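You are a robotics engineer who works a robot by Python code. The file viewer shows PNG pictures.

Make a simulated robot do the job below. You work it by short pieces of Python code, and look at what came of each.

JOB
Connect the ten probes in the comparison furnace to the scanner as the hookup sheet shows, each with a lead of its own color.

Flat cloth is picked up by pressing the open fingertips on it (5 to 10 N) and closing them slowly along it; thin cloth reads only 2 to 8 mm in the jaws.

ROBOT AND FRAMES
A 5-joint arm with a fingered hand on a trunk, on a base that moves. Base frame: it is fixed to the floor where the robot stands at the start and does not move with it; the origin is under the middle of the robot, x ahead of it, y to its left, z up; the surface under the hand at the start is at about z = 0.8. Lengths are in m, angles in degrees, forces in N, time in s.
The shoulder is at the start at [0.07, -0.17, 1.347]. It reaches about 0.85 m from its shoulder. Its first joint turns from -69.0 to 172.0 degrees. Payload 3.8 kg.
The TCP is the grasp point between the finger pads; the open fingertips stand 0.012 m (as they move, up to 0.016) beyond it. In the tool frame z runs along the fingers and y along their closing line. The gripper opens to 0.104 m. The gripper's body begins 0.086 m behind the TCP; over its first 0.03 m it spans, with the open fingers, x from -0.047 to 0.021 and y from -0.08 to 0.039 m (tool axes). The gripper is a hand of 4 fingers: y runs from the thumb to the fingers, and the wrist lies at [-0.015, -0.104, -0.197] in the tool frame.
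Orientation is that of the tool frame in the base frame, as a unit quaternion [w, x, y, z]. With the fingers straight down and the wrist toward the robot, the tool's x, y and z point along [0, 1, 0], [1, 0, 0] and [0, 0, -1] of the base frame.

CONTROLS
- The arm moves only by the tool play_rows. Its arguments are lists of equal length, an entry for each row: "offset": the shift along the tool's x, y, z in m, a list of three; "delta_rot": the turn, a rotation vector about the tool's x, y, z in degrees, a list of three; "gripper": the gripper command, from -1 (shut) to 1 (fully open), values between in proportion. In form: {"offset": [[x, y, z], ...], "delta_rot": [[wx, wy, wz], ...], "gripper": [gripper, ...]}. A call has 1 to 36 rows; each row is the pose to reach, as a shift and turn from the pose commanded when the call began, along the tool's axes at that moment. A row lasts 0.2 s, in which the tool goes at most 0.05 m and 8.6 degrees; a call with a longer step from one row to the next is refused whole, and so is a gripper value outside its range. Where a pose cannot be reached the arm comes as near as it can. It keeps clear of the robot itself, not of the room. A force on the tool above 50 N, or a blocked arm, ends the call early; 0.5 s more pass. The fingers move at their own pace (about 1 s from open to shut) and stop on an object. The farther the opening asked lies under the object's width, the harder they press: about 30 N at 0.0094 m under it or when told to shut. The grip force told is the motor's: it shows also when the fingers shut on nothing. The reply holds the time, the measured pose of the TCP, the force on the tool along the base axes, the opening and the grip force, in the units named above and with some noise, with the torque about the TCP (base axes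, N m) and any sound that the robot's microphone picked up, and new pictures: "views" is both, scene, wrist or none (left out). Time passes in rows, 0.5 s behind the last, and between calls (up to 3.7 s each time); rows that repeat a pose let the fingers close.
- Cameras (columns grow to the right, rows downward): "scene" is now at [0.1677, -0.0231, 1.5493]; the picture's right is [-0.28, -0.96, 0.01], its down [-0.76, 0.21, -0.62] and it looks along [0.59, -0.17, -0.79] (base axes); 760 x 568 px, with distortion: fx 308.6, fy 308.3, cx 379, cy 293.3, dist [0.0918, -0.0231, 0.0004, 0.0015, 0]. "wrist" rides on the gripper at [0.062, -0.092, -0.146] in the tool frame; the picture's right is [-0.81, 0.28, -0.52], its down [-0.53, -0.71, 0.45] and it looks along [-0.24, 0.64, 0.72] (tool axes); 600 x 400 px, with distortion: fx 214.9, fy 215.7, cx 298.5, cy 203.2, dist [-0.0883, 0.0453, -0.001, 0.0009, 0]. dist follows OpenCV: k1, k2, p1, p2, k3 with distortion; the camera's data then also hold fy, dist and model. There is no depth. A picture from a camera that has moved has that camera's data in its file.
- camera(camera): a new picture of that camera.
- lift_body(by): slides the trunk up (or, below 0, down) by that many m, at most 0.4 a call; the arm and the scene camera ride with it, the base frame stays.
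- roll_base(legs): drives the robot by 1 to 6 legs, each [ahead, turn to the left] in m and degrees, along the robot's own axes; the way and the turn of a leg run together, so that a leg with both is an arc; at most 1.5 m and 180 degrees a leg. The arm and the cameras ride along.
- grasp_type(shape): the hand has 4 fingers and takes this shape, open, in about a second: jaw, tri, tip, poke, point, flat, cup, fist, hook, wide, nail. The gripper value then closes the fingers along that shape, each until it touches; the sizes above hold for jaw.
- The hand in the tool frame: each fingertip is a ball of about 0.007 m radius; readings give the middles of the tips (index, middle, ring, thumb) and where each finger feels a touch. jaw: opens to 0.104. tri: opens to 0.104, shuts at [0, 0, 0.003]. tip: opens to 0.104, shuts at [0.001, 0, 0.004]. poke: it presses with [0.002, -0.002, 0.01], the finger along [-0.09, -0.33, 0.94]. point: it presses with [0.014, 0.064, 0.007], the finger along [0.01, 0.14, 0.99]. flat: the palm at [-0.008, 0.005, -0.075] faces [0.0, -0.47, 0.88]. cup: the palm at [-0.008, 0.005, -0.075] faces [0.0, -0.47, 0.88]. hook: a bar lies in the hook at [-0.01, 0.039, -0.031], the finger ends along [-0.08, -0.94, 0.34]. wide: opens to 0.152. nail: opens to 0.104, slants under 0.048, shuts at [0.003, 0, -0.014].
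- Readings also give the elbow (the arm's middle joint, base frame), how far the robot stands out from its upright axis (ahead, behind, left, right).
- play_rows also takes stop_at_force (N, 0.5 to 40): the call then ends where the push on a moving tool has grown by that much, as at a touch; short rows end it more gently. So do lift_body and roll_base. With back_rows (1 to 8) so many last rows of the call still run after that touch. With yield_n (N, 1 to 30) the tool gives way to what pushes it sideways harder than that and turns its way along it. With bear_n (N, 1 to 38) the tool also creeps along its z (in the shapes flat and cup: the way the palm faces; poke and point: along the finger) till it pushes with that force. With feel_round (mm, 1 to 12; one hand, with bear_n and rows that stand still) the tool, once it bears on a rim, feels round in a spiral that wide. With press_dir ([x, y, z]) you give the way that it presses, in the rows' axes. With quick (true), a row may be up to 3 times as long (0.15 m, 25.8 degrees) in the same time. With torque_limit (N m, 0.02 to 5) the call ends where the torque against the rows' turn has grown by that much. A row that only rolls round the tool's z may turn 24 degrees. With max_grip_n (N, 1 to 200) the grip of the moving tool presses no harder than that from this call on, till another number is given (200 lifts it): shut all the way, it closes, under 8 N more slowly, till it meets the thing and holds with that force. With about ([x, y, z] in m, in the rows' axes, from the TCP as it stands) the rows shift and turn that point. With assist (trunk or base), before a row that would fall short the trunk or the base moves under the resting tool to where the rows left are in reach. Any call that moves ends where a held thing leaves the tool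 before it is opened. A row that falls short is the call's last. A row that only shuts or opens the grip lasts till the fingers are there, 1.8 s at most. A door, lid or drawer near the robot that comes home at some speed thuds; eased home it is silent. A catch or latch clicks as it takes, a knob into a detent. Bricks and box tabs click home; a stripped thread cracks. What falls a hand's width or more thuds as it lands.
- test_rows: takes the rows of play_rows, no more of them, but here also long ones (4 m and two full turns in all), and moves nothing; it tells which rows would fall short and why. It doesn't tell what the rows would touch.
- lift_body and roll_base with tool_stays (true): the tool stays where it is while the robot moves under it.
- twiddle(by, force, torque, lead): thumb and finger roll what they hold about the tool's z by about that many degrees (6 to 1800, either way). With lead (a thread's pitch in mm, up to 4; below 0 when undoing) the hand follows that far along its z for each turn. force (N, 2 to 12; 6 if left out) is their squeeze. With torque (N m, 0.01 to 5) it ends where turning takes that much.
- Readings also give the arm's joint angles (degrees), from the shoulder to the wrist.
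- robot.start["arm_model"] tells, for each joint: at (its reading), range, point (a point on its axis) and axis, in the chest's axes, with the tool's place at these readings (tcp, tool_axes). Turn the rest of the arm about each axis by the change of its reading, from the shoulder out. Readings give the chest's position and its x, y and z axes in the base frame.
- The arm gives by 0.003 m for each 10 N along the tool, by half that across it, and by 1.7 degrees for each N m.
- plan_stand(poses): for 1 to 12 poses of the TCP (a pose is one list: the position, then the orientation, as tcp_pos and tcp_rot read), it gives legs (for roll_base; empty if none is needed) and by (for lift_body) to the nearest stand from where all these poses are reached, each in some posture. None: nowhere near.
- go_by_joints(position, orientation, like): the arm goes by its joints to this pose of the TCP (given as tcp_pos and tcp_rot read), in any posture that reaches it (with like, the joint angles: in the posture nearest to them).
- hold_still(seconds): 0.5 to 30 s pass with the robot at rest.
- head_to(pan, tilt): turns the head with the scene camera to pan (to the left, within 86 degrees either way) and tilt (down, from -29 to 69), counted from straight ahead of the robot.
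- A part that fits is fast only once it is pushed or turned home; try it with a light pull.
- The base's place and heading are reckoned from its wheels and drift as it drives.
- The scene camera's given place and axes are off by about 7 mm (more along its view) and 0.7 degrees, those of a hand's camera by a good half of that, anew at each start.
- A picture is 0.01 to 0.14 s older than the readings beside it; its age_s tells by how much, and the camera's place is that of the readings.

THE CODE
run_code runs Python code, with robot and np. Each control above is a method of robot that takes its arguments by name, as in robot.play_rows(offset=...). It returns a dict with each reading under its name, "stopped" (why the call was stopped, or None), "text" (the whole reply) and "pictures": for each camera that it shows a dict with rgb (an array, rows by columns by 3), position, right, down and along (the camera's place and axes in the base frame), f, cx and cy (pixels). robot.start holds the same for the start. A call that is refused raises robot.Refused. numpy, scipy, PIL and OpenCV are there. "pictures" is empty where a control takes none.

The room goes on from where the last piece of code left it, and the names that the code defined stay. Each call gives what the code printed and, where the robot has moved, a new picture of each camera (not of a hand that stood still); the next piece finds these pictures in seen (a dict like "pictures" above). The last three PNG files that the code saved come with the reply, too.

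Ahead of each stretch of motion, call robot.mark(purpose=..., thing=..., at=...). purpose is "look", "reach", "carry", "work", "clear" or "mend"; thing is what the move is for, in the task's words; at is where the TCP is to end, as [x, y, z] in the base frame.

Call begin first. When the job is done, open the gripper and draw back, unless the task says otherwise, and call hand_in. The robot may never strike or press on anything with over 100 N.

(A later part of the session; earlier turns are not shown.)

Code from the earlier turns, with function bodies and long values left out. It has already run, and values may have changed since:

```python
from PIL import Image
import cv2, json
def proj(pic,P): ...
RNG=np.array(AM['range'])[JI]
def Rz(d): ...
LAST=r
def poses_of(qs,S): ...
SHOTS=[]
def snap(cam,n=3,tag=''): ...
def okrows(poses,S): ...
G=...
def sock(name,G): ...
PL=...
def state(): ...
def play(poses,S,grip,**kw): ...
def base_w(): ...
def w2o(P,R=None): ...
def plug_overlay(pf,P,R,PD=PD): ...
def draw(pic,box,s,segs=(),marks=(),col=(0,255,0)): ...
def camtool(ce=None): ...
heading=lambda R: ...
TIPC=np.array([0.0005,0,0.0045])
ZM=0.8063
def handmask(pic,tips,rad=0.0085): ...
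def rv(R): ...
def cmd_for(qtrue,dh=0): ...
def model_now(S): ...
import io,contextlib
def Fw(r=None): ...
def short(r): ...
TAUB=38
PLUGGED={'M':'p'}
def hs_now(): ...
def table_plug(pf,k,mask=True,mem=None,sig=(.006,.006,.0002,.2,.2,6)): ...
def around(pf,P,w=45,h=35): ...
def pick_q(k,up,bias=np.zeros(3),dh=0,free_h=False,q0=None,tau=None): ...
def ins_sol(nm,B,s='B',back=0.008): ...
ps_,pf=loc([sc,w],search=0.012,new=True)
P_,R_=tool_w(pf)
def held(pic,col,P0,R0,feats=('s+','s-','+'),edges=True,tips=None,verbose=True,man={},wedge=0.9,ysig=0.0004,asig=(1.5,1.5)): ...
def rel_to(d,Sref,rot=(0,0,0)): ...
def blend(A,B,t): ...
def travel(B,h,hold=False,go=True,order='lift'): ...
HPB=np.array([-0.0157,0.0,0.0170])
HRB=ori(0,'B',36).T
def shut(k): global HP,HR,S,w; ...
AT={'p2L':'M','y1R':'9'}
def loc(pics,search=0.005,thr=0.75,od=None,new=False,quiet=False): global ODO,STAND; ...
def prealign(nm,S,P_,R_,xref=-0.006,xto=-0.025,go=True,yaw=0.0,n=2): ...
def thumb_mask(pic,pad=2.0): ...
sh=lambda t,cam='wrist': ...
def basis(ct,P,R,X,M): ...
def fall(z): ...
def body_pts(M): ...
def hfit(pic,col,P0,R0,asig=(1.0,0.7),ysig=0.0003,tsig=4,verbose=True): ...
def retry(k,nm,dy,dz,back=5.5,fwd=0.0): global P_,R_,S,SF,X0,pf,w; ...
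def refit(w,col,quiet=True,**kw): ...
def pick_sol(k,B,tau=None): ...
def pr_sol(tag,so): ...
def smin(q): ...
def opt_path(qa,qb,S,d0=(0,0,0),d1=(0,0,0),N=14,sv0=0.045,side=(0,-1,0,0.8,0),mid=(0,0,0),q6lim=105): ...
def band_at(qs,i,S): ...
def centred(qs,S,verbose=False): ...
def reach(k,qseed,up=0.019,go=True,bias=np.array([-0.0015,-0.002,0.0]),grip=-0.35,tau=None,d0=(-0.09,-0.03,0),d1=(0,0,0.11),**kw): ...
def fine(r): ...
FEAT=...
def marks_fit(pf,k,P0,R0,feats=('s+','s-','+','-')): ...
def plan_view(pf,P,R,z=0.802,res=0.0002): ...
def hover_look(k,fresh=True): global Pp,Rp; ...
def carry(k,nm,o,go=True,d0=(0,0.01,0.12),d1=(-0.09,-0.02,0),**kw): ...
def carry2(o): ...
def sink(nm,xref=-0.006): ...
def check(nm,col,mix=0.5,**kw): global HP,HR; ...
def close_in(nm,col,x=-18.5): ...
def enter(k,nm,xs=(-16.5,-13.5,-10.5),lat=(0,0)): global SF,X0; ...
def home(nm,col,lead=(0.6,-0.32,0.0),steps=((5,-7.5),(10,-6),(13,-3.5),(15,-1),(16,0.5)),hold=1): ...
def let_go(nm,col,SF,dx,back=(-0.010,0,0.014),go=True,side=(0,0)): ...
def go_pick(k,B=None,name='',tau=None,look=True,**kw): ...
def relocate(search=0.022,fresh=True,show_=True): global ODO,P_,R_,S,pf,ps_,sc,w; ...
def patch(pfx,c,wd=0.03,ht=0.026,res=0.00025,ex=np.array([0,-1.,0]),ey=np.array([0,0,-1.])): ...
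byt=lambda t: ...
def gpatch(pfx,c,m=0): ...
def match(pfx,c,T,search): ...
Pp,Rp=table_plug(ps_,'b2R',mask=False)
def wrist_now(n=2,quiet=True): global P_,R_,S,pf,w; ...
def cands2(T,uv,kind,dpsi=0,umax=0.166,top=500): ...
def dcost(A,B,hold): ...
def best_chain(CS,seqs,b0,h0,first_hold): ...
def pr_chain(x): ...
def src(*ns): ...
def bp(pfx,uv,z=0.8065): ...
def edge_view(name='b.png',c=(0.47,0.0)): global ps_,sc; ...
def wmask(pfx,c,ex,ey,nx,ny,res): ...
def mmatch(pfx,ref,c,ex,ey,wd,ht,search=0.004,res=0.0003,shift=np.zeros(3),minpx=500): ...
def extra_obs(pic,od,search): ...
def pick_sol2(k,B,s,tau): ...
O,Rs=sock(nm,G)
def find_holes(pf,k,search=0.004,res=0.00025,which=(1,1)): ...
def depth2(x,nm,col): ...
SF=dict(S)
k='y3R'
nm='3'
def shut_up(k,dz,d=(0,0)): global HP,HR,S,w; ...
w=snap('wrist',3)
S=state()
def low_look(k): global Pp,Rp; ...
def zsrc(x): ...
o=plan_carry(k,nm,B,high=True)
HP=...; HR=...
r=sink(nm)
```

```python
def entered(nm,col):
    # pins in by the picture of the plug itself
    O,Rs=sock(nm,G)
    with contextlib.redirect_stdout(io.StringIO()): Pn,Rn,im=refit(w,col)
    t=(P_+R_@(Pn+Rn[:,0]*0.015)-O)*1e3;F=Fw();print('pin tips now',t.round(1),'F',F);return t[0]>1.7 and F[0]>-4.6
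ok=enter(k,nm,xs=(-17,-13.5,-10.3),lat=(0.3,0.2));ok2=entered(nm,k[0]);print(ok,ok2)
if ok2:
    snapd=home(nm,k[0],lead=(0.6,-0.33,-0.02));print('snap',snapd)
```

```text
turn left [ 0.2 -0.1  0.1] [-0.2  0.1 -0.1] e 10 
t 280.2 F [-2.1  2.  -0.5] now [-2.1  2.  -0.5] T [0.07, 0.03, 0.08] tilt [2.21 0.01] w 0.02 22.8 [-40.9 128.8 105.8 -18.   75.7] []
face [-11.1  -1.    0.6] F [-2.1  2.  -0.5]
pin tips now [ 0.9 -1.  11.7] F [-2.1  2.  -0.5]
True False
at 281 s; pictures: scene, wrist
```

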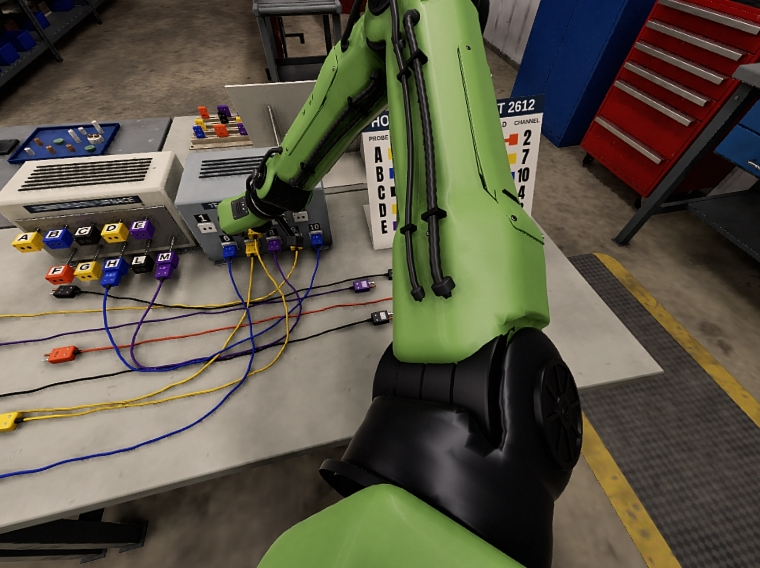

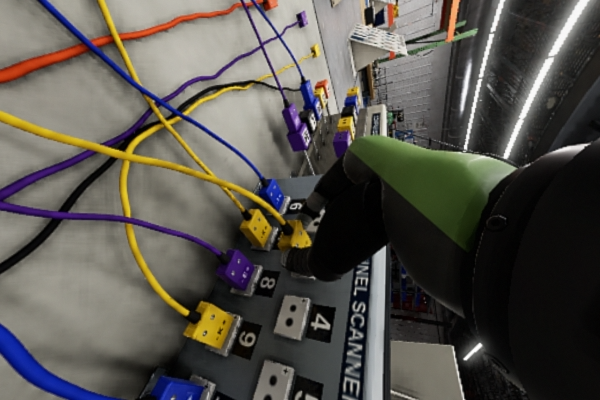

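```python
Pn,Rn,im=refit(w,k[0]);prev=[x for x in SHOTS if x['cam']=='wrist' and x['read']['clock']==279.2][-1]
box=(265,205,325,275);Image.fromarray(np.hstack([draw(prev,box,9),draw(w,box,9)])).save('a.png')
Pb,Rb_,_=held(w,k[0],HP,HR,edges=False,asig=(0.7,0.5));print(((P_+R_@(Pb+Rb_[:,0]*0.015)-O)*1e3).round(1) if False else ((P_+R_@(Pb+Rb_[:,0]*0.015)-sock(nm,G)[0])*1e3).round(1))
```

```text
fits (pin tip in tool; tau): [([-33.8, -2.3, 14.5], 18.6), ([-39.7, -1.7, -5.3], -13.2), ([-25.6, 2.0, 27.4], 38.4)]
held: pinch in plug [-19.3   0.1   1.8] tau 36.7 yaw 3.1 roll -0.1 res {'s+': [-0.0, 0.1], 's-': [0.0, -1.4], '+': [-0.0, 0.1]} pin tip [-25.9   0.6  25.3]
[ 1.4 -0.4  0.8]
at 281 s; pictures: a.png
```

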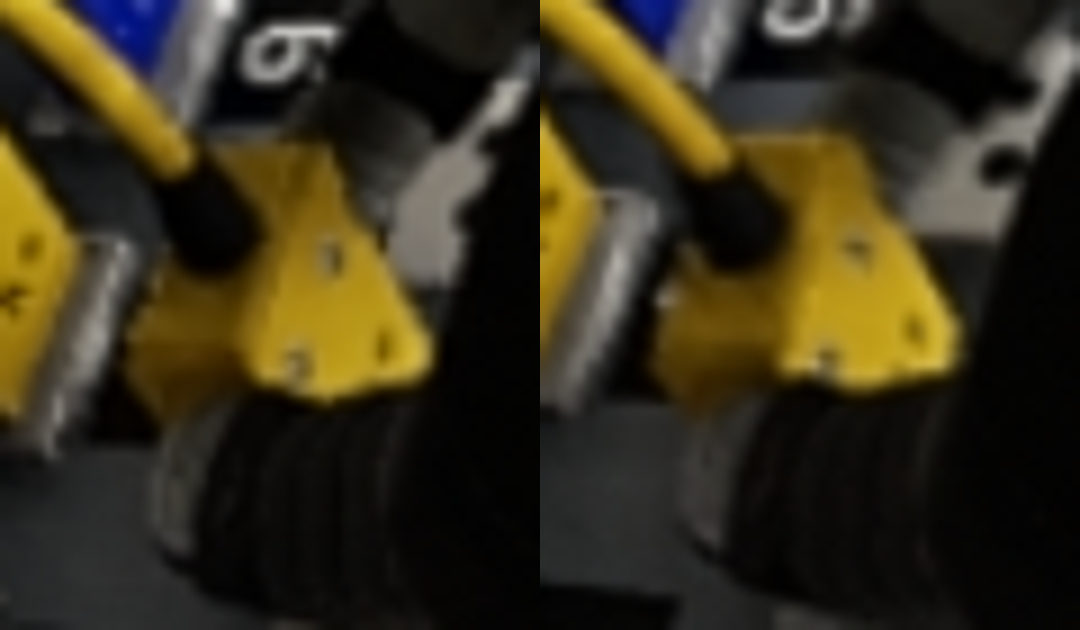

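```python
X0=-11.8
snapd=home(nm,k[0],lead=(0.6,-0.28,-0.04));print('snap',snapd)
```

```text
t 282.0 F [-13.5   6.3   1.7] now [-13.5   6.3   1.7] T [0.11, 0.04, 0.22] tilt [ 2.07 -0.03] w 0.0186 29.9 [-42.5 129.9 101.1 -13.4  76.5] ['heard: snap']
tips [[0.8, 16.2, 4.7], [1.8, -16.9, 3.2]] in socket frame [[-17.8, 15.8, 0.7], [-20.2, -17.3, 2.0]]
depth: face at 1.2 mm side [ 0.  -0.1] deg [-0.4 -1.3  0.9] rms 0.22
force [-13.5   6.3   1.7] moment at the pins [0.064 0.034 0.063]
snap True
at 282 s; pictures: scene, wrist, a.png
```

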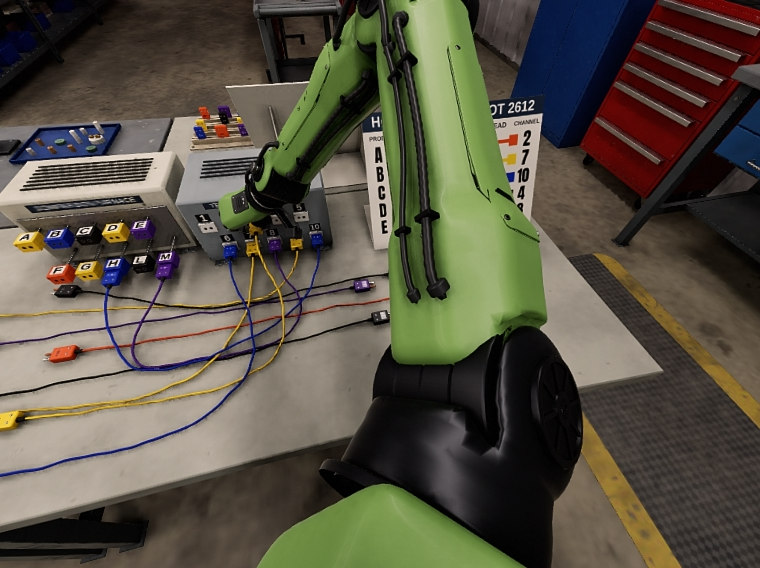

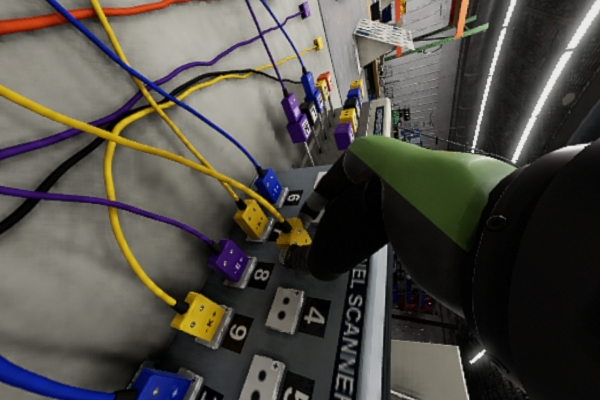

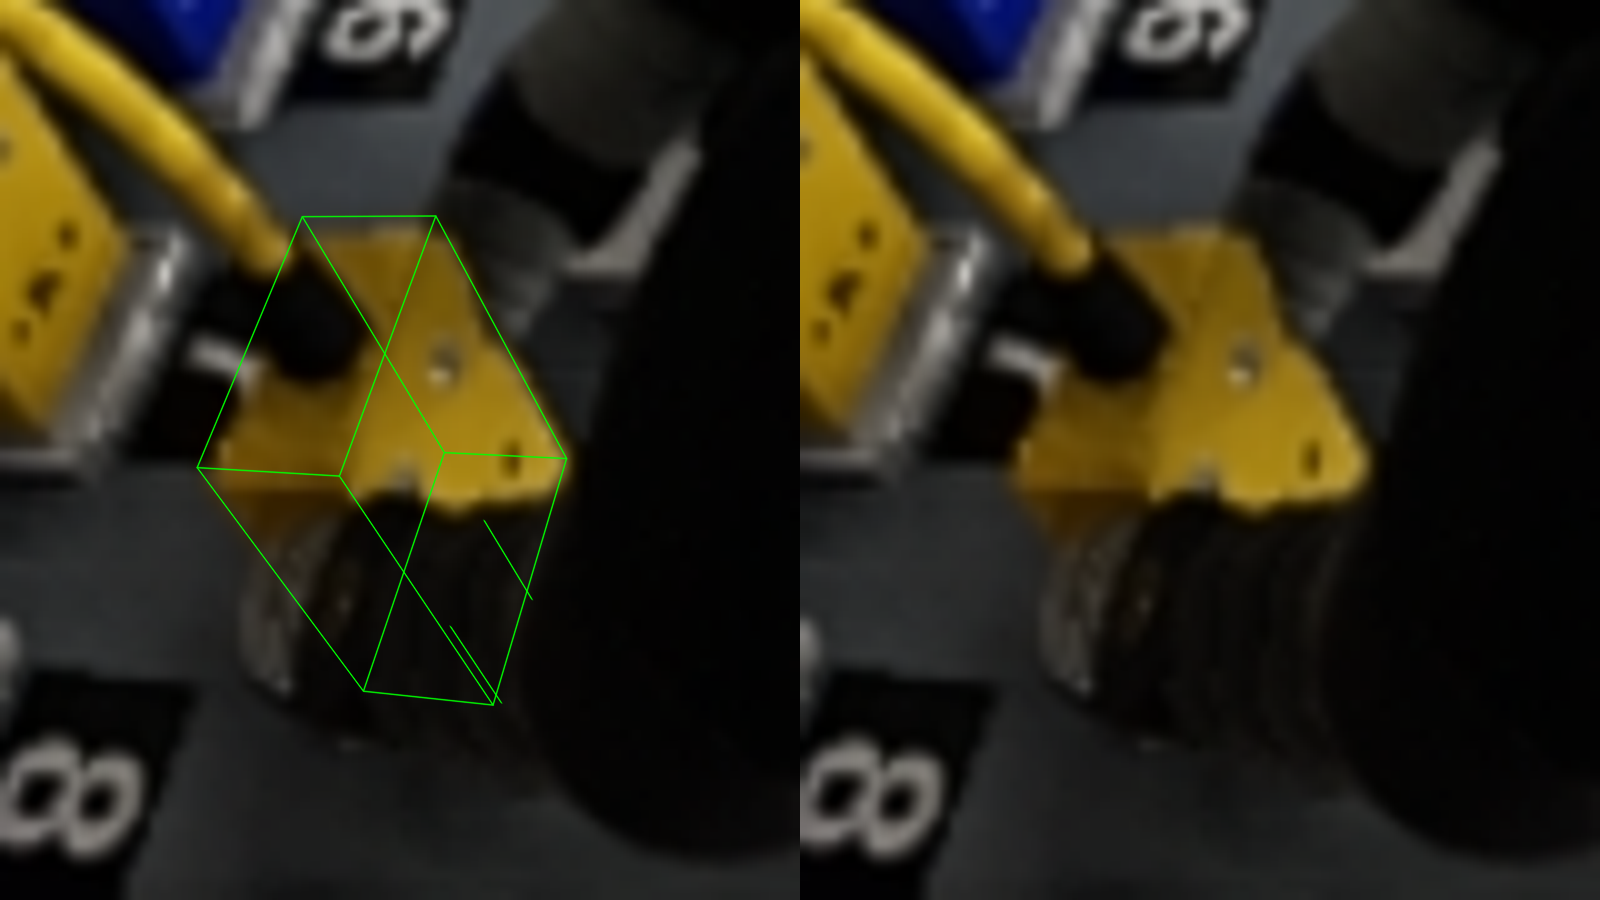

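```python
def let_go2(nm,col,k,dx=0.012,side=(0,0),backs=((-0.010,0,0.014),(-0.010,0,0.006),None)):
    global HP,HR
    S=state();now=(S['P'],S['R']);d=np.array([dx,side[0],side[1]]);rest=rel_to(d,SF);op=OPEN
    for back in backs:
        ps=[blend(now,rest,0.6),rest,rest];g=[-1,-1,op]
        if back is not None: end=rel_to(d+back,SF);ps+=[blend(rest,end,0.4),end];g+=[op,op]
        if not okrows(ps,S): break
    else: print('no way');return None
    robot.mark(purpose='clear',thing='plug in '+nm,at=ps[-1][0].tolist())
    r=play(ps,S,g);short(r);PLUGGED[nm]=col;AT[k]=nm;return r
OPEN=-0.35
r=let_go2(nm,k[0],k,side=(0.0008,0));HP,HR=HPB.copy(),HRB.copy()
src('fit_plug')
def dark_mem(pf,thr=52):
    g=pf['rgb'].astype(np.float32).max(2);m=np.clip((thr-g)/24+0.5,0,1)
    return np.maximum(m,cv2.morphologyEx((m>0.5).astype(np.uint8),cv2.MORPH_CLOSE,np.ones((5,5),np.uint8))*cv2.erode(cv2.morphologyEx((m>0.5).astype(np.uint8),cv2.MORPH_CLOSE,np.ones((5,5),np.uint8)),np.ones((3,3),np.uint8)))
def dark_fit(pf,k,thr=52):
    m=thumb_mask(pf,1)|handmask(pf,pf['read']['fingertips']) if pf['cam']=='wrist' else False
    for it in range(2): P,R=table_plug(pf,k,mask=m,mem=dark_mem(pf,thr))
    P[2]=ZM;return P,Rz(heading(R))
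x=[s for s in SHOTS if s['cam']=='wrist' and s['read']['clock']==265.4][-1];x_=dict(x,**x['pose']);PLs=dict(PL);ims=[]
for kk in ('k2R','k1R'):
    Pa,Ra=dark_fit(x_,kk);Pb,Rb_=marks_fit(x_,kk,Pa,Ra);c=Pa-Ra[:,0]*0.0175
    ims.append(draw(x,around(x_,c,28,28),9,plug_overlay(x_,Pa,Ra),[(proj(x_,Pb+np.array(list(FEAT.values()))@Rb_.T),(255,0,0))])[:500])
Image.fromarray(np.hstack(ims)).save('a.png')
```

```text
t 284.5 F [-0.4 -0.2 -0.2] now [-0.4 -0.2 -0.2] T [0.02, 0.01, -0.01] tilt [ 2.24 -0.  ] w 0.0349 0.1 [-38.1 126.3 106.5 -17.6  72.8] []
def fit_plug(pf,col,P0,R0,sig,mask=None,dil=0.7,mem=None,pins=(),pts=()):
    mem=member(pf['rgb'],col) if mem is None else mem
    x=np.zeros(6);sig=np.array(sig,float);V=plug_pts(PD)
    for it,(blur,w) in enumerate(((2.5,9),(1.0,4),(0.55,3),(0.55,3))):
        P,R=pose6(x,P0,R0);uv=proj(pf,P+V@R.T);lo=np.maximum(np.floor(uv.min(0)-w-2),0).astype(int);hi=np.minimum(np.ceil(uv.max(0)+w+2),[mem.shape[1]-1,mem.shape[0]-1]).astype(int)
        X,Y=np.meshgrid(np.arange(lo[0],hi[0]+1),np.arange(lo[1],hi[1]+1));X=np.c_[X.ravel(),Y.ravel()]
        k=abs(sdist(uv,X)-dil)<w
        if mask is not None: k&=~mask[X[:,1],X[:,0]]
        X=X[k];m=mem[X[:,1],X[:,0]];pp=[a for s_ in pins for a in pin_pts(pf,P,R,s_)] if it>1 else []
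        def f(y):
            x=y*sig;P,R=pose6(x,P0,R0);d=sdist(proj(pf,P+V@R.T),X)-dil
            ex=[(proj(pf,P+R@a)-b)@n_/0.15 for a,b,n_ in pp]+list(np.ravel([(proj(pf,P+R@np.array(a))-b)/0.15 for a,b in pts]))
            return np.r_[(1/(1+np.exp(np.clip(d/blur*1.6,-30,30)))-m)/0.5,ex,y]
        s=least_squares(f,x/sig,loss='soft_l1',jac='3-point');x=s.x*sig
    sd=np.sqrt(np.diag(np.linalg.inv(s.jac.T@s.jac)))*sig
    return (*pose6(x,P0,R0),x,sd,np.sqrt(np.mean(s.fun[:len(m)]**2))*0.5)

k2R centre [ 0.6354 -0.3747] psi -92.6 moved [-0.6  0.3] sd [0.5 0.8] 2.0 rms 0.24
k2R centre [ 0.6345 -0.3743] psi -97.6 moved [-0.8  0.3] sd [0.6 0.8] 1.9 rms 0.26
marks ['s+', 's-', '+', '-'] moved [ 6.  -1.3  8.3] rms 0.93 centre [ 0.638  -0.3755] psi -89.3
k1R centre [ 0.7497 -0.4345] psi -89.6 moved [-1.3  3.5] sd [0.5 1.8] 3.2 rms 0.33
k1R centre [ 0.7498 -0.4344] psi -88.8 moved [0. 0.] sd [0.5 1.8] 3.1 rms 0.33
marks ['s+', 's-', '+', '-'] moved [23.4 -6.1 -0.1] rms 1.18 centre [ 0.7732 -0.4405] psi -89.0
at 285 s; pictures: scene, wrist, a.png
```

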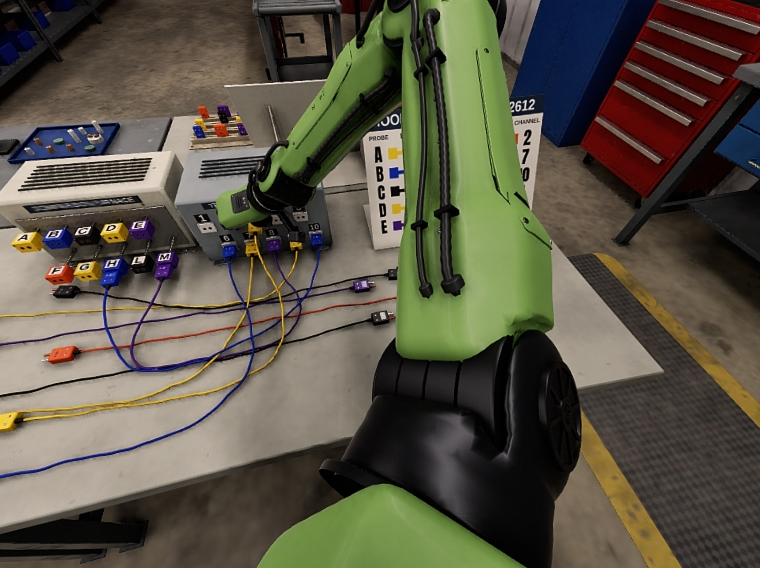

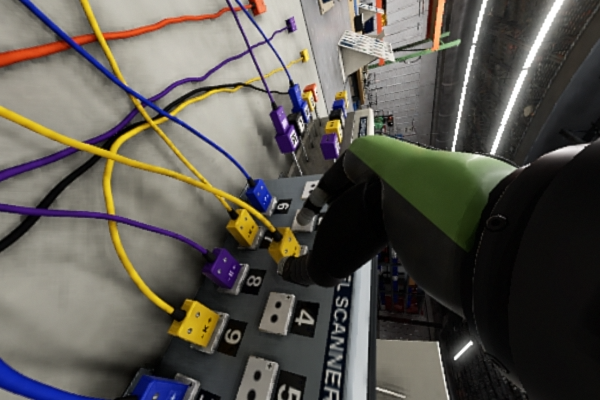

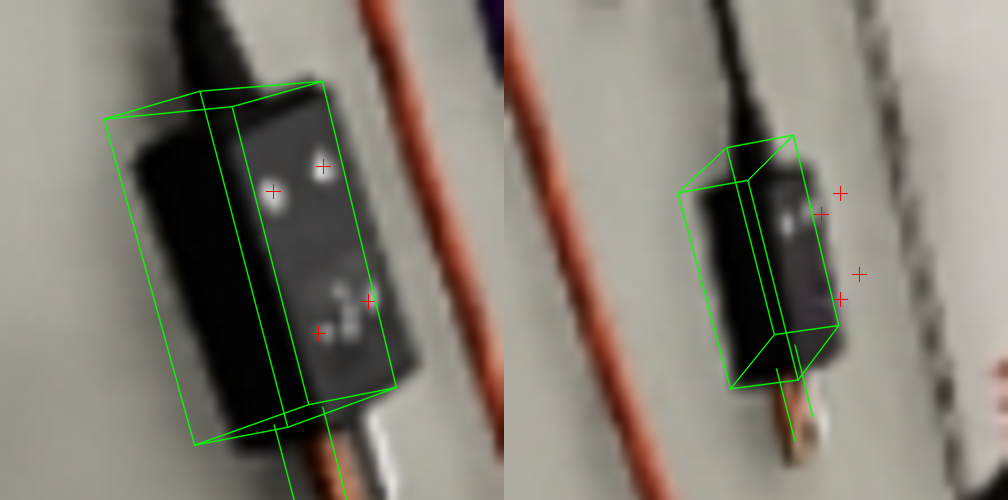

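```python
PL.update(PLs);ims=[]
def dark_fit(pf,k,thr=84):
    m=thumb_mask(pf,1)|handmask(pf,pf['read']['fingertips']) if pf['cam']=='wrist' else False
    for it in range(2): P,R=table_plug(pf,k,mask=m,mem=dark_mem(pf,thr))
    P[2]=ZM;return P,Rz(heading(R))
for kk in ('k2R','k1R'):
    Pa,Ra=dark_fit(x_,kk);c=Pa-Ra[:,0]*0.0175
    ims.append(draw(x,around(x_,c,28,28),9,plug_overlay(x_,Pa,Ra),[(proj(x_,Pa+np.array(list(FEAT.values()))@Ra.T),(255,0,0))])[:500])
Image.fromarray(np.hstack(ims)).save('a.png');PL.update(PLs)
wrist_now(2,False)
for kk in ('k1R','k2R'): dark_fit(pf,kk) if 0 else None
sc=snap('scene',3);ps_,=loc([sc]);dark_fit(ps_,'k2R');PL.update(PLs)
k='k1R';nm='4'
for tau in (37,40,43): pr_sol(tau,pick_sol(k,base_w(),tau))
pr_sol('4',ins_sol('4',base_w()));print(TAUB,hs_now())
```

```text
k2R centre [ 0.6336 -0.3826] psi -65.9 moved [-2.4 -7.6] sd [0.3 0.6] 1.6 rms 0.41
k2R centre [ 0.6332 -0.3826] psi -63.3 moved [-0.4 -0.1] sd [0.4 0.5] 1.5 rms 0.40
k1R centre [ 0.7508 -0.4353] psi -85.0 moved [-0.2  2.7] sd [0.5 2. ] 3.7 rms 0.34
k1R centre [ 0.7513 -0.4353] psi -78.8 moved [ 0.6 -0.1] sd [0.6 2.2] 4.3 rms 0.35
loc ['4,D,****'] rms 0.07 pe [[-0.2, 0.6, 1.0, 0.1, -0.0, 0.0]] base [ 0.135 -0.298 50.181]
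loc ['1,5,A,B,D,E,F,G,****'] rms 0.07 pe [[-0.5, -0.1, -0.1, -0.1, 0.0, 0.0]] base [ 0.135 -0.298 50.215]
k2R centre [ 0.6332 -0.3812] psi -75.1 moved [-2.8 -6.2] sd [0.4 0.7] 2.0 rms 0.46
k2R centre [ 0.6332 -0.3811] psi -73.9 moved [-0.  0.] sd [0.4 0.7] 1.9 rms 0.46
37 e 18 h 1.226 ru 0.3 ratio 0.37 m 11 [ -18.   54.  114. -104.   53.]
40 e 18 h 1.201 ru 0.3 ratio 0.35 m 6 [ -16.   55.  116. -109.   50.]
4 e 7 h 1.196 ru 2.9 ratio 0.14 m 26 [-40. 116. 105. -15.  63.]
38 1.1536
at 285 s; pictures: scene, wrist, a.png
```

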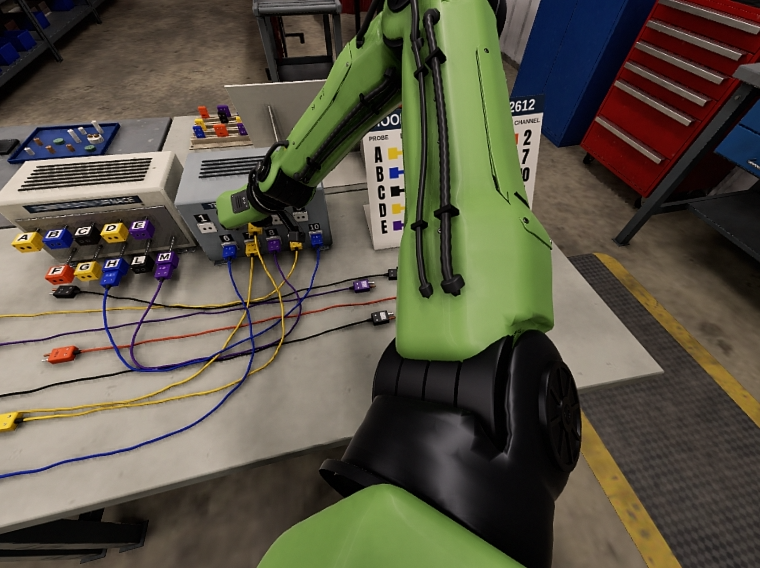

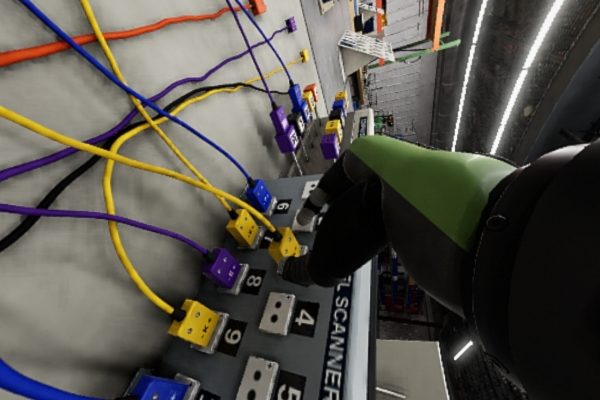

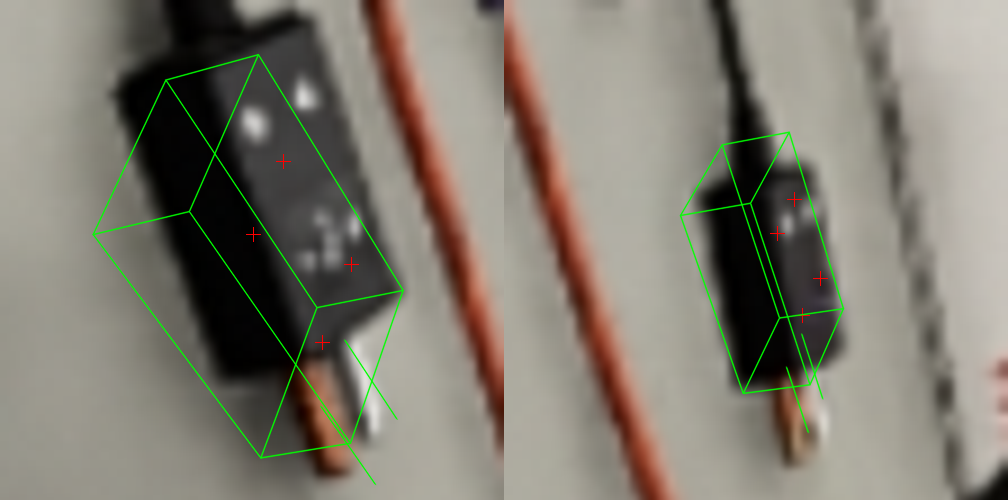

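```python
m=thumb_mask(x_,1)|handmask(x_,x_['read']['fingertips']);mm=dark_mem(x_,84)
im=np.dstack([mm*255,mm*255,m*255]).astype(np.uint8)[60:300,200:400];Image.fromarray(np.hstack([im,x['rgb'][60:300,200:400]])).resize((1400,840),0).save('a.png');print(x['rgb'][120,250:275].max(1),x['rgb'][145,245:275].max(1))
```

```text
[  4   4   4   3   2   2  21  64  68  67  67  65  66  66  66  65  66  65  61  71 132 152 154 153 145] [141 138 133 128 124 118 110 107 104  92  86  83  71  60  53  51  37  28  58 127 167 160 120  70  94 210 203 180 174 175]
at 285 s; pictures: a.png
```

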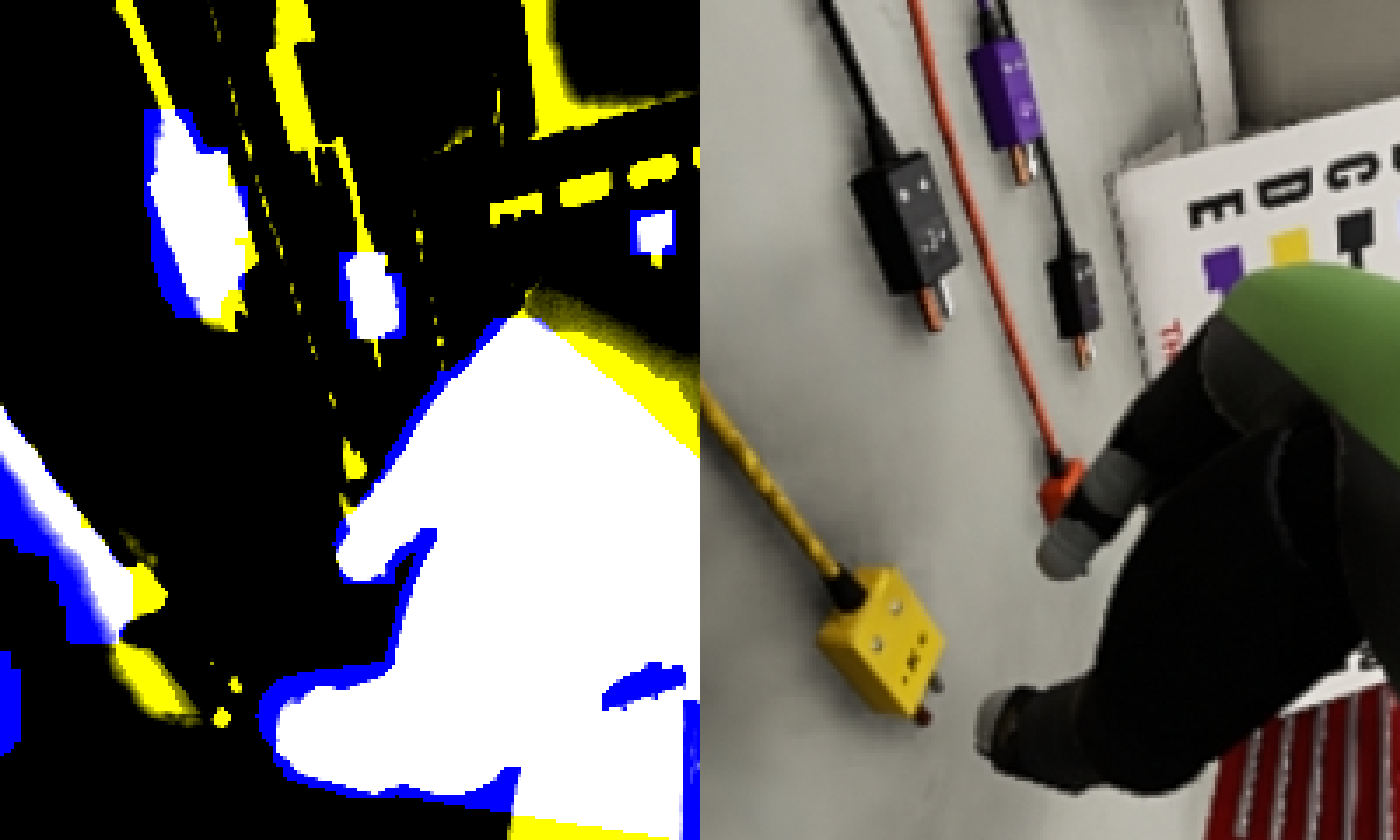

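```python
def geo_mask(pic):
    m=thumb_mask(pic,1).astype(np.uint8);ct=camtool();t=np.array(pic['read']['fingertips'][0]);c=proj(ct,t)
    cv2.line(m,(int(c[0]),int(c[1])),(350,160),1,19);return m>0
def dark_fit(pf,k,thr=78,marks=True):
    m=geo_mask(pf) if pf['cam']=='wrist' else np.zeros(pf['rgb'].shape[:2],bool)
    for it in range(2):
        u,v,psi=PL[k];d=Rz(psi)[:,0];c=np.array([u,v,ZM]);m2=m.astype(np.uint8);a,b_=proj(pf,[c-d*0.021,c-d*0.05])
        cv2.line(m2,tuple(np.round(a).astype(int).tolist()),tuple(np.round(b_).astype(int).tolist()),1,max(3,int(0.009*pf['f']/np.linalg.norm(c-pf['position']))))
        P,R=table_plug(pf,k,mask=m2>0,mem=dark_mem(pf,thr),sig=(.006,.006,.0002,.2,.2,3))
    P[2]=ZM;R=Rz(heading(R))
    return marks_fit(pf,k,P,R) if marks else (P,R)
ims=[]
for kk in ('k2R','k1R'):
    Pa,Ra=dark_fit(x_,kk,marks=kk=='k2R');c=Pa-Ra[:,0]*0.0175
    ims.append(draw(x,around(x_,c,28,28),9,plug_overlay(x_,Pa,Ra),[(proj(x_,Pa+np.array(list(FEAT.values()))@Ra.T),(255,0,0))])[:500])
Image.fromarray(np.hstack(ims)).save('a.png');PL.update(PLs)
PL['k1R']=(0.752,-0.438,-91);PL['k2R']=(0.636,-0.375,-89)
a_=pick_sol(k,base_w())[0];travel(base_w(),a_['h'],go=False)
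```

```text
k2R centre [ 0.6377 -0.3765] psi -86.7 moved [ 1.7 -1.5] sd [0.2 0.5] 0.9 rms 0.31
k2R centre [ 0.6378 -0.3767] psi -87.1 moved [ 0.  -0.2] sd [0.2 0.5] 0.9 rms 0.30
marks ['s+', 's-', '+', '-'] moved [1.1 1.1 0.7] rms 0.85 centre [ 0.6387 -0.3756] psi -86.4
k1R centre [ 0.7546 -0.4376] psi -99.5 moved [3.6 0.4] sd [0.5 1.4] 2.3 rms 0.31
k1R centre [ 0.7547 -0.4381] psi -102.5 moved [ 0.1 -0.5] sd [0.4 1.4] 1.9 rms 0.30
dh 0.073 legs [] base u max 0.135 leg clear 0.249
[('plug3', 5, 0, 0), ('scanner', 21, 8, 0), ('plug8', 59, 3, 0)] [('scanner', 25, 0, 0), ('plug3', 73, 3, 0), ('plug8', 132, 3, 0)] hand ends [ 0.85  -0.147  0.996]
at 285 s; pictures: scene, wrist, a.png
```

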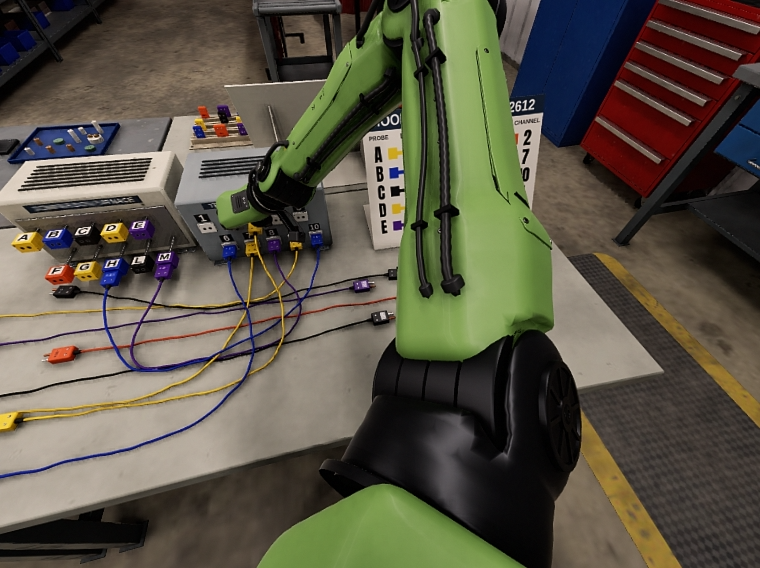

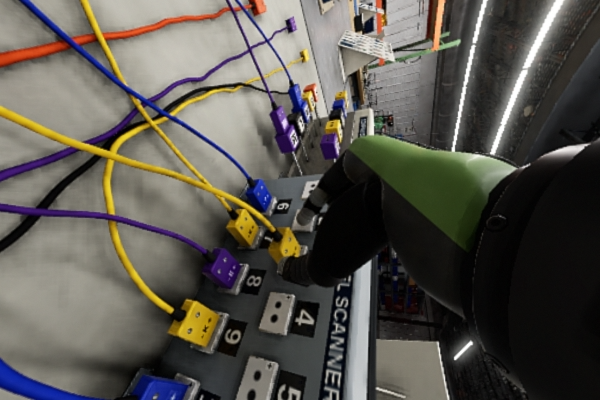

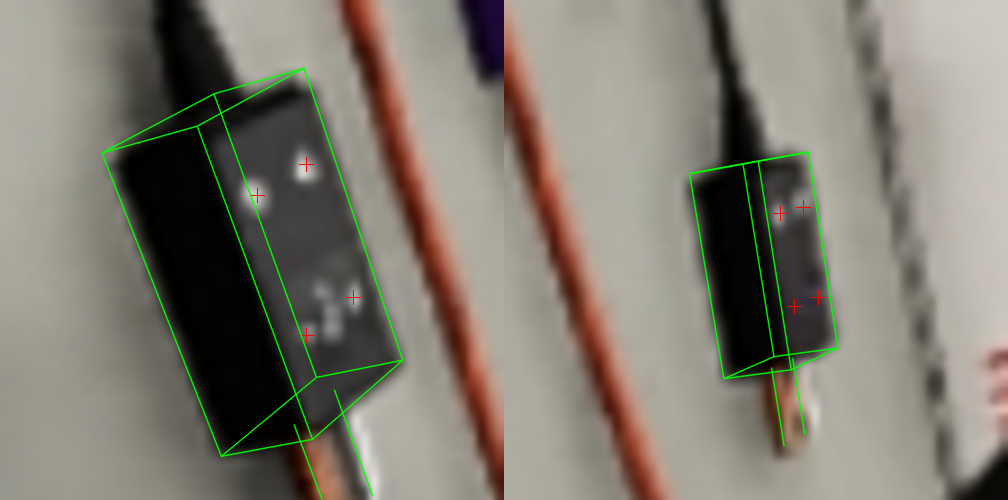

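```python
a_=pick_sol(k,base_w(),38)[0]
robot.mark(purpose='reach',thing='black lead for channel 4',at=w2o(np.array([*PL[k][:2],0.812])).tolist())
travel(base_w(),a_['h'])
r=reach(k,a_['q'],go=False)
```

```text
dh 0.065 legs [] base u max 0.135 leg clear 0.249
[('plug3', 5, 0, 0), ('scanner', 21, 8, 0), ('plug8', 59, 3, 0)] [('scanner', 23, 0, 0), ('plug3', 65, 3, 0), ('plug8', 124, 3, 0)] hand ends [ 0.85  -0.147  0.988]
t 285.9 F [-0.3  0.8 -0.1] now [-0.3  0.8 -0.1] T [0.01, 0.0, 0.02] tilt [2.26 0.02] w 0.0349 0.0 [-38.1 126.6 107.  -18.   73.1] []
pick q [ -18.   55.  114. -104.   52.] turn err [ 0.1 -0.9 -0. ] e 12
min sv 0.041
[-37. 121. 104. -15.  69.] [ 0.87  -0.148  0.983] psi -2 pitch 3 roll 2 e 8 ratio 0.17
[-37. 120. 108. -23.  69.] [ 0.86  -0.154  0.982] psi -5 pitch 5 roll 3 e 7 ratio 0.20
[-37. 119. 113. -31.  68.] [ 0.851 -0.162  0.98 ] psi -8 pitch 8 roll 3 e 6 ratio 0.23
[-38. 118. 116. -38.  68.] [ 0.841 -0.173  0.978] psi -11 pitch 10 roll 4 e 6 ratio 0.27
[-38. 117. 120. -46.  67.] [ 0.832 -0.19   0.972] psi -15 pitch 12 roll 4 e 9 ratio 0.33
[-39. 115. 123. -54.  67.] [ 0.824 -0.211  0.968] psi -19 pitch 14 roll 4 e 12 ratio 0.40
[-40. 114. 126. -62.  66.] [ 0.818 -0.236  0.967] psi -23 pitch 17 roll 4 e 12 ratio 0.49
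[-41. 111. 128. -70.  66.] [ 0.813 -0.268  0.967] psi -28 pitch 19 roll 4 e 14 ratio 0.56
[-42. 107. 129. -78.  65.] [ 0.808 -0.307  0.967] psi -35 pitch 21 roll 5 e 15 ratio 0.49
[-42. 101. 130. -84.  63.] [ 0.8   -0.344  0.961] psi -43 pitch 20 roll 6 e 14 ratio 0.34
[-40.  94. 130. -88.  62.] [ 0.789 -0.374  0.949] psi -50 pitch 18 roll 6 e 13 ratio 0.24
[-38.  86. 129. -91.  60.] [ 0.777 -0.397  0.933] psi -57 pitch 15 roll 7 e 13 ratio 0.23
[-34.  79. 128. -93.  58.] [ 0.769 -0.416  0.915] psi -64 pitch 13 roll 7 e 12 ratio 0.27
[-30.  72. 125. -95.  56.] [ 0.763 -0.433  0.895] psi -71 pitch 10 roll 6 e 13 ratio 0.30
[-26.  66. 120. -98.  54.] [ 0.758 -0.446  0.875] psi -78 pitch 8 roll 5 e 13 ratio 0.33
[ -21.   60.  115. -100.   51.] [ 0.755 -0.455  0.853] psi -85 pitch 6 roll 3 e 13 ratio 0.35
[ -17.   56.  111. -101.   49.] [ 0.752 -0.457  0.836] psi -89 pitch 5 roll 1 e 13 ratio 0.37
[ -15.   54.  109. -101.   48.] [ 0.75  -0.457  0.829] psi -91 pitch 5 roll 0 e 13 ratio 0.37
path rows 18 offset [8, 7, 6, 6, 9, 12, 12, 14, 15, 14, 13, 13, 12, 13, 13, 13, 13, 13] min ratio 0.17 centres [-1.2, -2.4, 2.8, 4.0, 3.6, 3.2] clear [('table', 20, 0, 17), ('scanner', 25, 0, 0), ('sheet', 34, 2, 17)] 
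NOT RUN
at 286 s; pictures: scene, wrist
```

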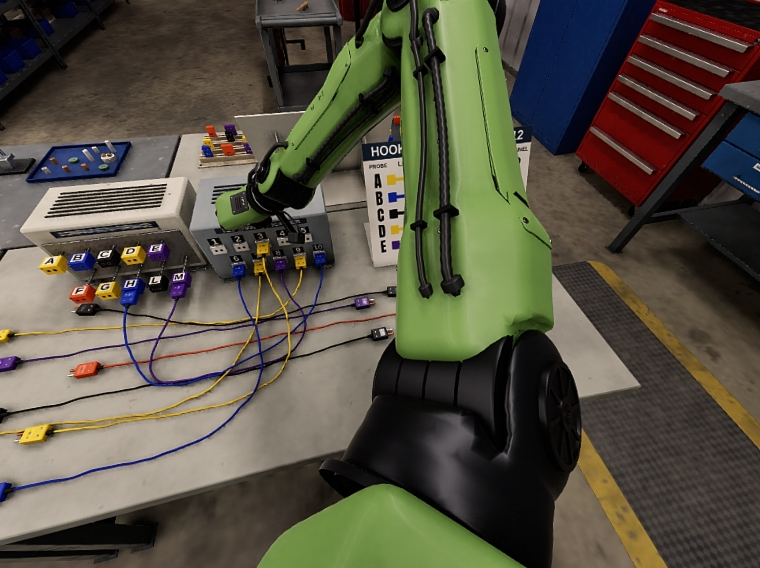

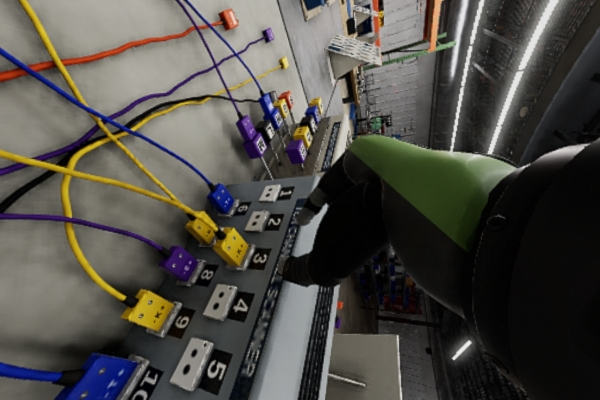

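```python
r=reach(k,a_['q'],go=True)
if fine(r): hover_look(k);print(zsrc(w))
```

```text
pick q [ -18.   55.  114. -104.   52.] turn err [ 0.1 -0.9 -0. ] e 12
min sv 0.041
path rows 18 offset [8, 7, 6, 6, 9, 12, 12, 14, 15, 14, 13, 13, 12, 13, 13, 13, 13, 13] min ratio 0.17 centres [-1.2, -2.4, 2.8, 4.0, 3.6, 3.2] clear [('table', 20, 0, 17), ('scanner', 25, 0, 0), ('sheet', 34, 2, 17)] 
t 289.8 F [-0.7  0.  -0.4] now [-0.7  0.  -0.4] T [0.01, 0.01, 0.04] tilt [2.24 0.01] w 0.0349 0.1 [ -17.    55.8  116.  -107.7   50.2] []
loc [''] rms 0.07 pe  base [ 0.135 -0.298 50.212]
model-seen [ 2.2 -4.5 -0.5]
k1R centre [ 0.75   -0.4374] psi -96.6 moved [-2.   0.6] sd [0.4 0.4] 0.8 rms 0.29
k1R centre [ 0.75   -0.4375] psi -97.0 moved [ 0.  -0.1] sd [0.4 0.4] 0.8 rms 0.29
marks ['s+', 's-', '+', '-'] moved [-0.  -1.3 -1.3] rms 0.12 centre [ 0.7504 -0.4388] psi -98.3
marks ['s+', 's-', '+', '-'] moved [-0.1  0.  -0.3] rms 0.10 centre [ 0.7504 -0.4388] psi -98.6
tip centre in plug frame [-22.8  -3.   22.2]
[0.8322 0.832  0.8327 1.2237]
at 290 s; pictures: scene, wrist, a.png
```

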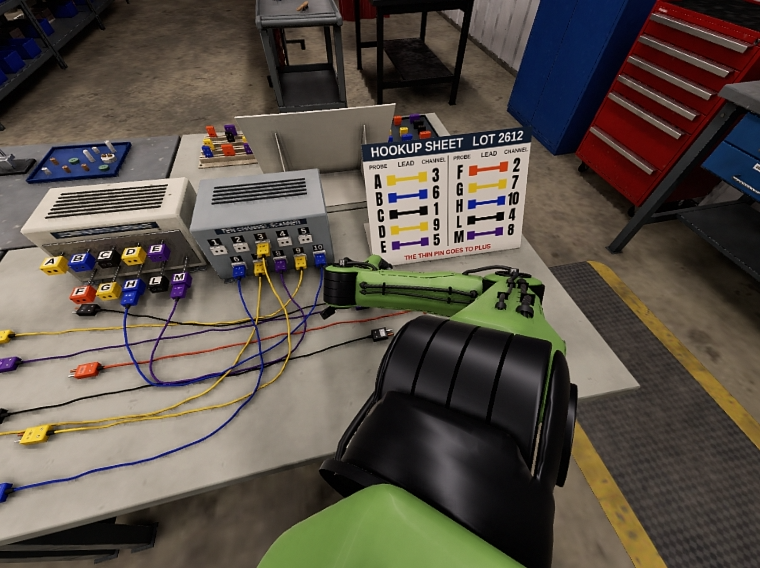

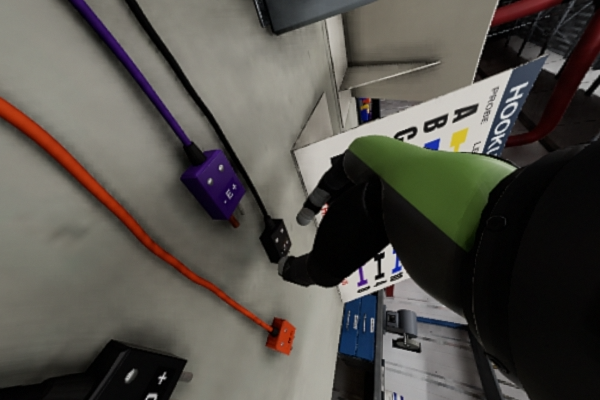

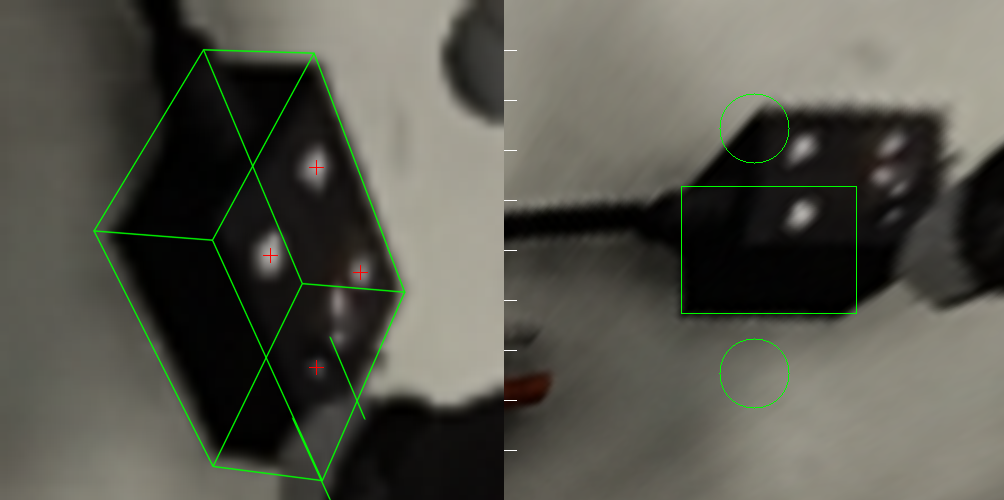

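```python
bias=model_now(S)[0]-P_
for tau in (38,35,41):
  for fh in (False,True):
    q,dh,e,res=pick_q(k,0,bias,free_h=fh,tau=tau);qn,ep,_=cmd_for(q,dh);print(tau,fh,q.round(1),round(dh,4),e.round(1),'e %.0f'%(ep*1e3),qn.round())
print(RNG)
```

```text
38 False [ -13.7   52.8  109.8 -107.9   53.3] 0 [ 0.1 -0.4 -0. ] e 13 [ -12.   51.  103. -102.   51.]
38 True [ -14.    52.6  109.4 -107.1   53.7] 0.004 [-0. -0. -0.] e 13 [ -12.   51.  102. -101.   52.]
35 False [ -14.1   53.   110.  -107.7   54. ] 0 [ 0.4 -3.1 -0. ] e 13 [ -12.   51.  103. -102.   52.]
35 True [ -15.6   51.3  107.3 -102.    56.7] 0.0287 [-0. -0. -0.] e 13 [-13.  49. 100. -96.  54.]
41 False [ -13.4   52.7  109.6 -108.1   52.7] 0 [-0.3  2.3  0. ] e 13 [ -11.   51.  103. -102.   51.]
41 True [ -12.1   54.   111.6 -112.3   50.4] -0.0228 [ 0. -0.  0.] e 13 [ -10.   52.  105. -106.   48.]
[[ -66.  170.]
 [ -23.  147.]
 [   2.  144.]
 [-115.  115.]
 [-172.  172.]]
at 290 s; pictures: none, as the robot has not moved
```

```python
def grab2(k,tau=None):
    global S
    bias=model_now(S)[0]-P_;qa,_,_,_=pick_q(k,0.007,bias,tau=tau);qb,_,e,_=pick_q(k,0.0003,bias,q0=qa,tau=tau)
    ps=poses_of([cmd_for(qa)[0],cmd_for(qb)[0]],S);f=okrows(ps,S);print('turn err',e.round(1),'offset %.0f'%(cmd_for(qb)[1]*1e3),f or '')
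    if f: return None
    r=play(ps,S,OPEN);short(r);low_look(k);t=np.array(LAST['fingertips']);c=Rp.T@(P_+R_@TIPC-Pp)*1e3;tc=r.get('touch');print('tip centre',c.round(1),zsrc(w),tc)
    F=Fw(r);table_only=not tc or all(x is None or x[2]>0.007 for x in tc)
    if not r['stopped'] and -25<c[0]<-17 and abs(c[1])<2.6 and c[2]<3.3 and F[2]<4.8 and table_only: return shut(k)
    print('NOT CLOSED')
r=grab2(k)
```

```text
turn err [ 0.1 -0.5 -0. ] offset 13 
t 290.6 F [-0.4 -1.1 -0.4] now [-0.4 -1.1 -0.4] T [0.04, -0.01, 0.0] tilt [ 2.23 -0.02] w 0.0349 0.0 [ -13.7   52.8  110.4 -108.5   53.1] []
k1R centre [ 0.7188 -0.3681] psi -99.7 moved [-31.6  70.7] sd [0.3 0.2] 0.6 rms 0.27
k1R centre [ 0.7073 -0.3326] psi -86.4 moved [-11.5  35.5] sd [0.3 0.2] 0.2 rms 0.33
marks ['s+', 's-', '+', '-'] moved [ -8.    3.8 -19.1] rms 2.46 centre [ 0.7051 -0.3293] psi -105.4
marks ['s+', 's-', '+', '-'] moved [ -5.5   4.1 -17.2] rms 2.42 centre [ 0.7044 -0.3274] psi -122.7
tips in plug frame [[57.6, 109.5, 6.4], [69.5, 62.7, 7.1]] hand turn [ 0.3 -2.5 15.6]
tip centre [63.7 86.7  5.7] [0.8158 0.8163 0.8148 1.2237] None
NOT CLOSED
at 291 s; pictures: scene, wrist, a.png
```

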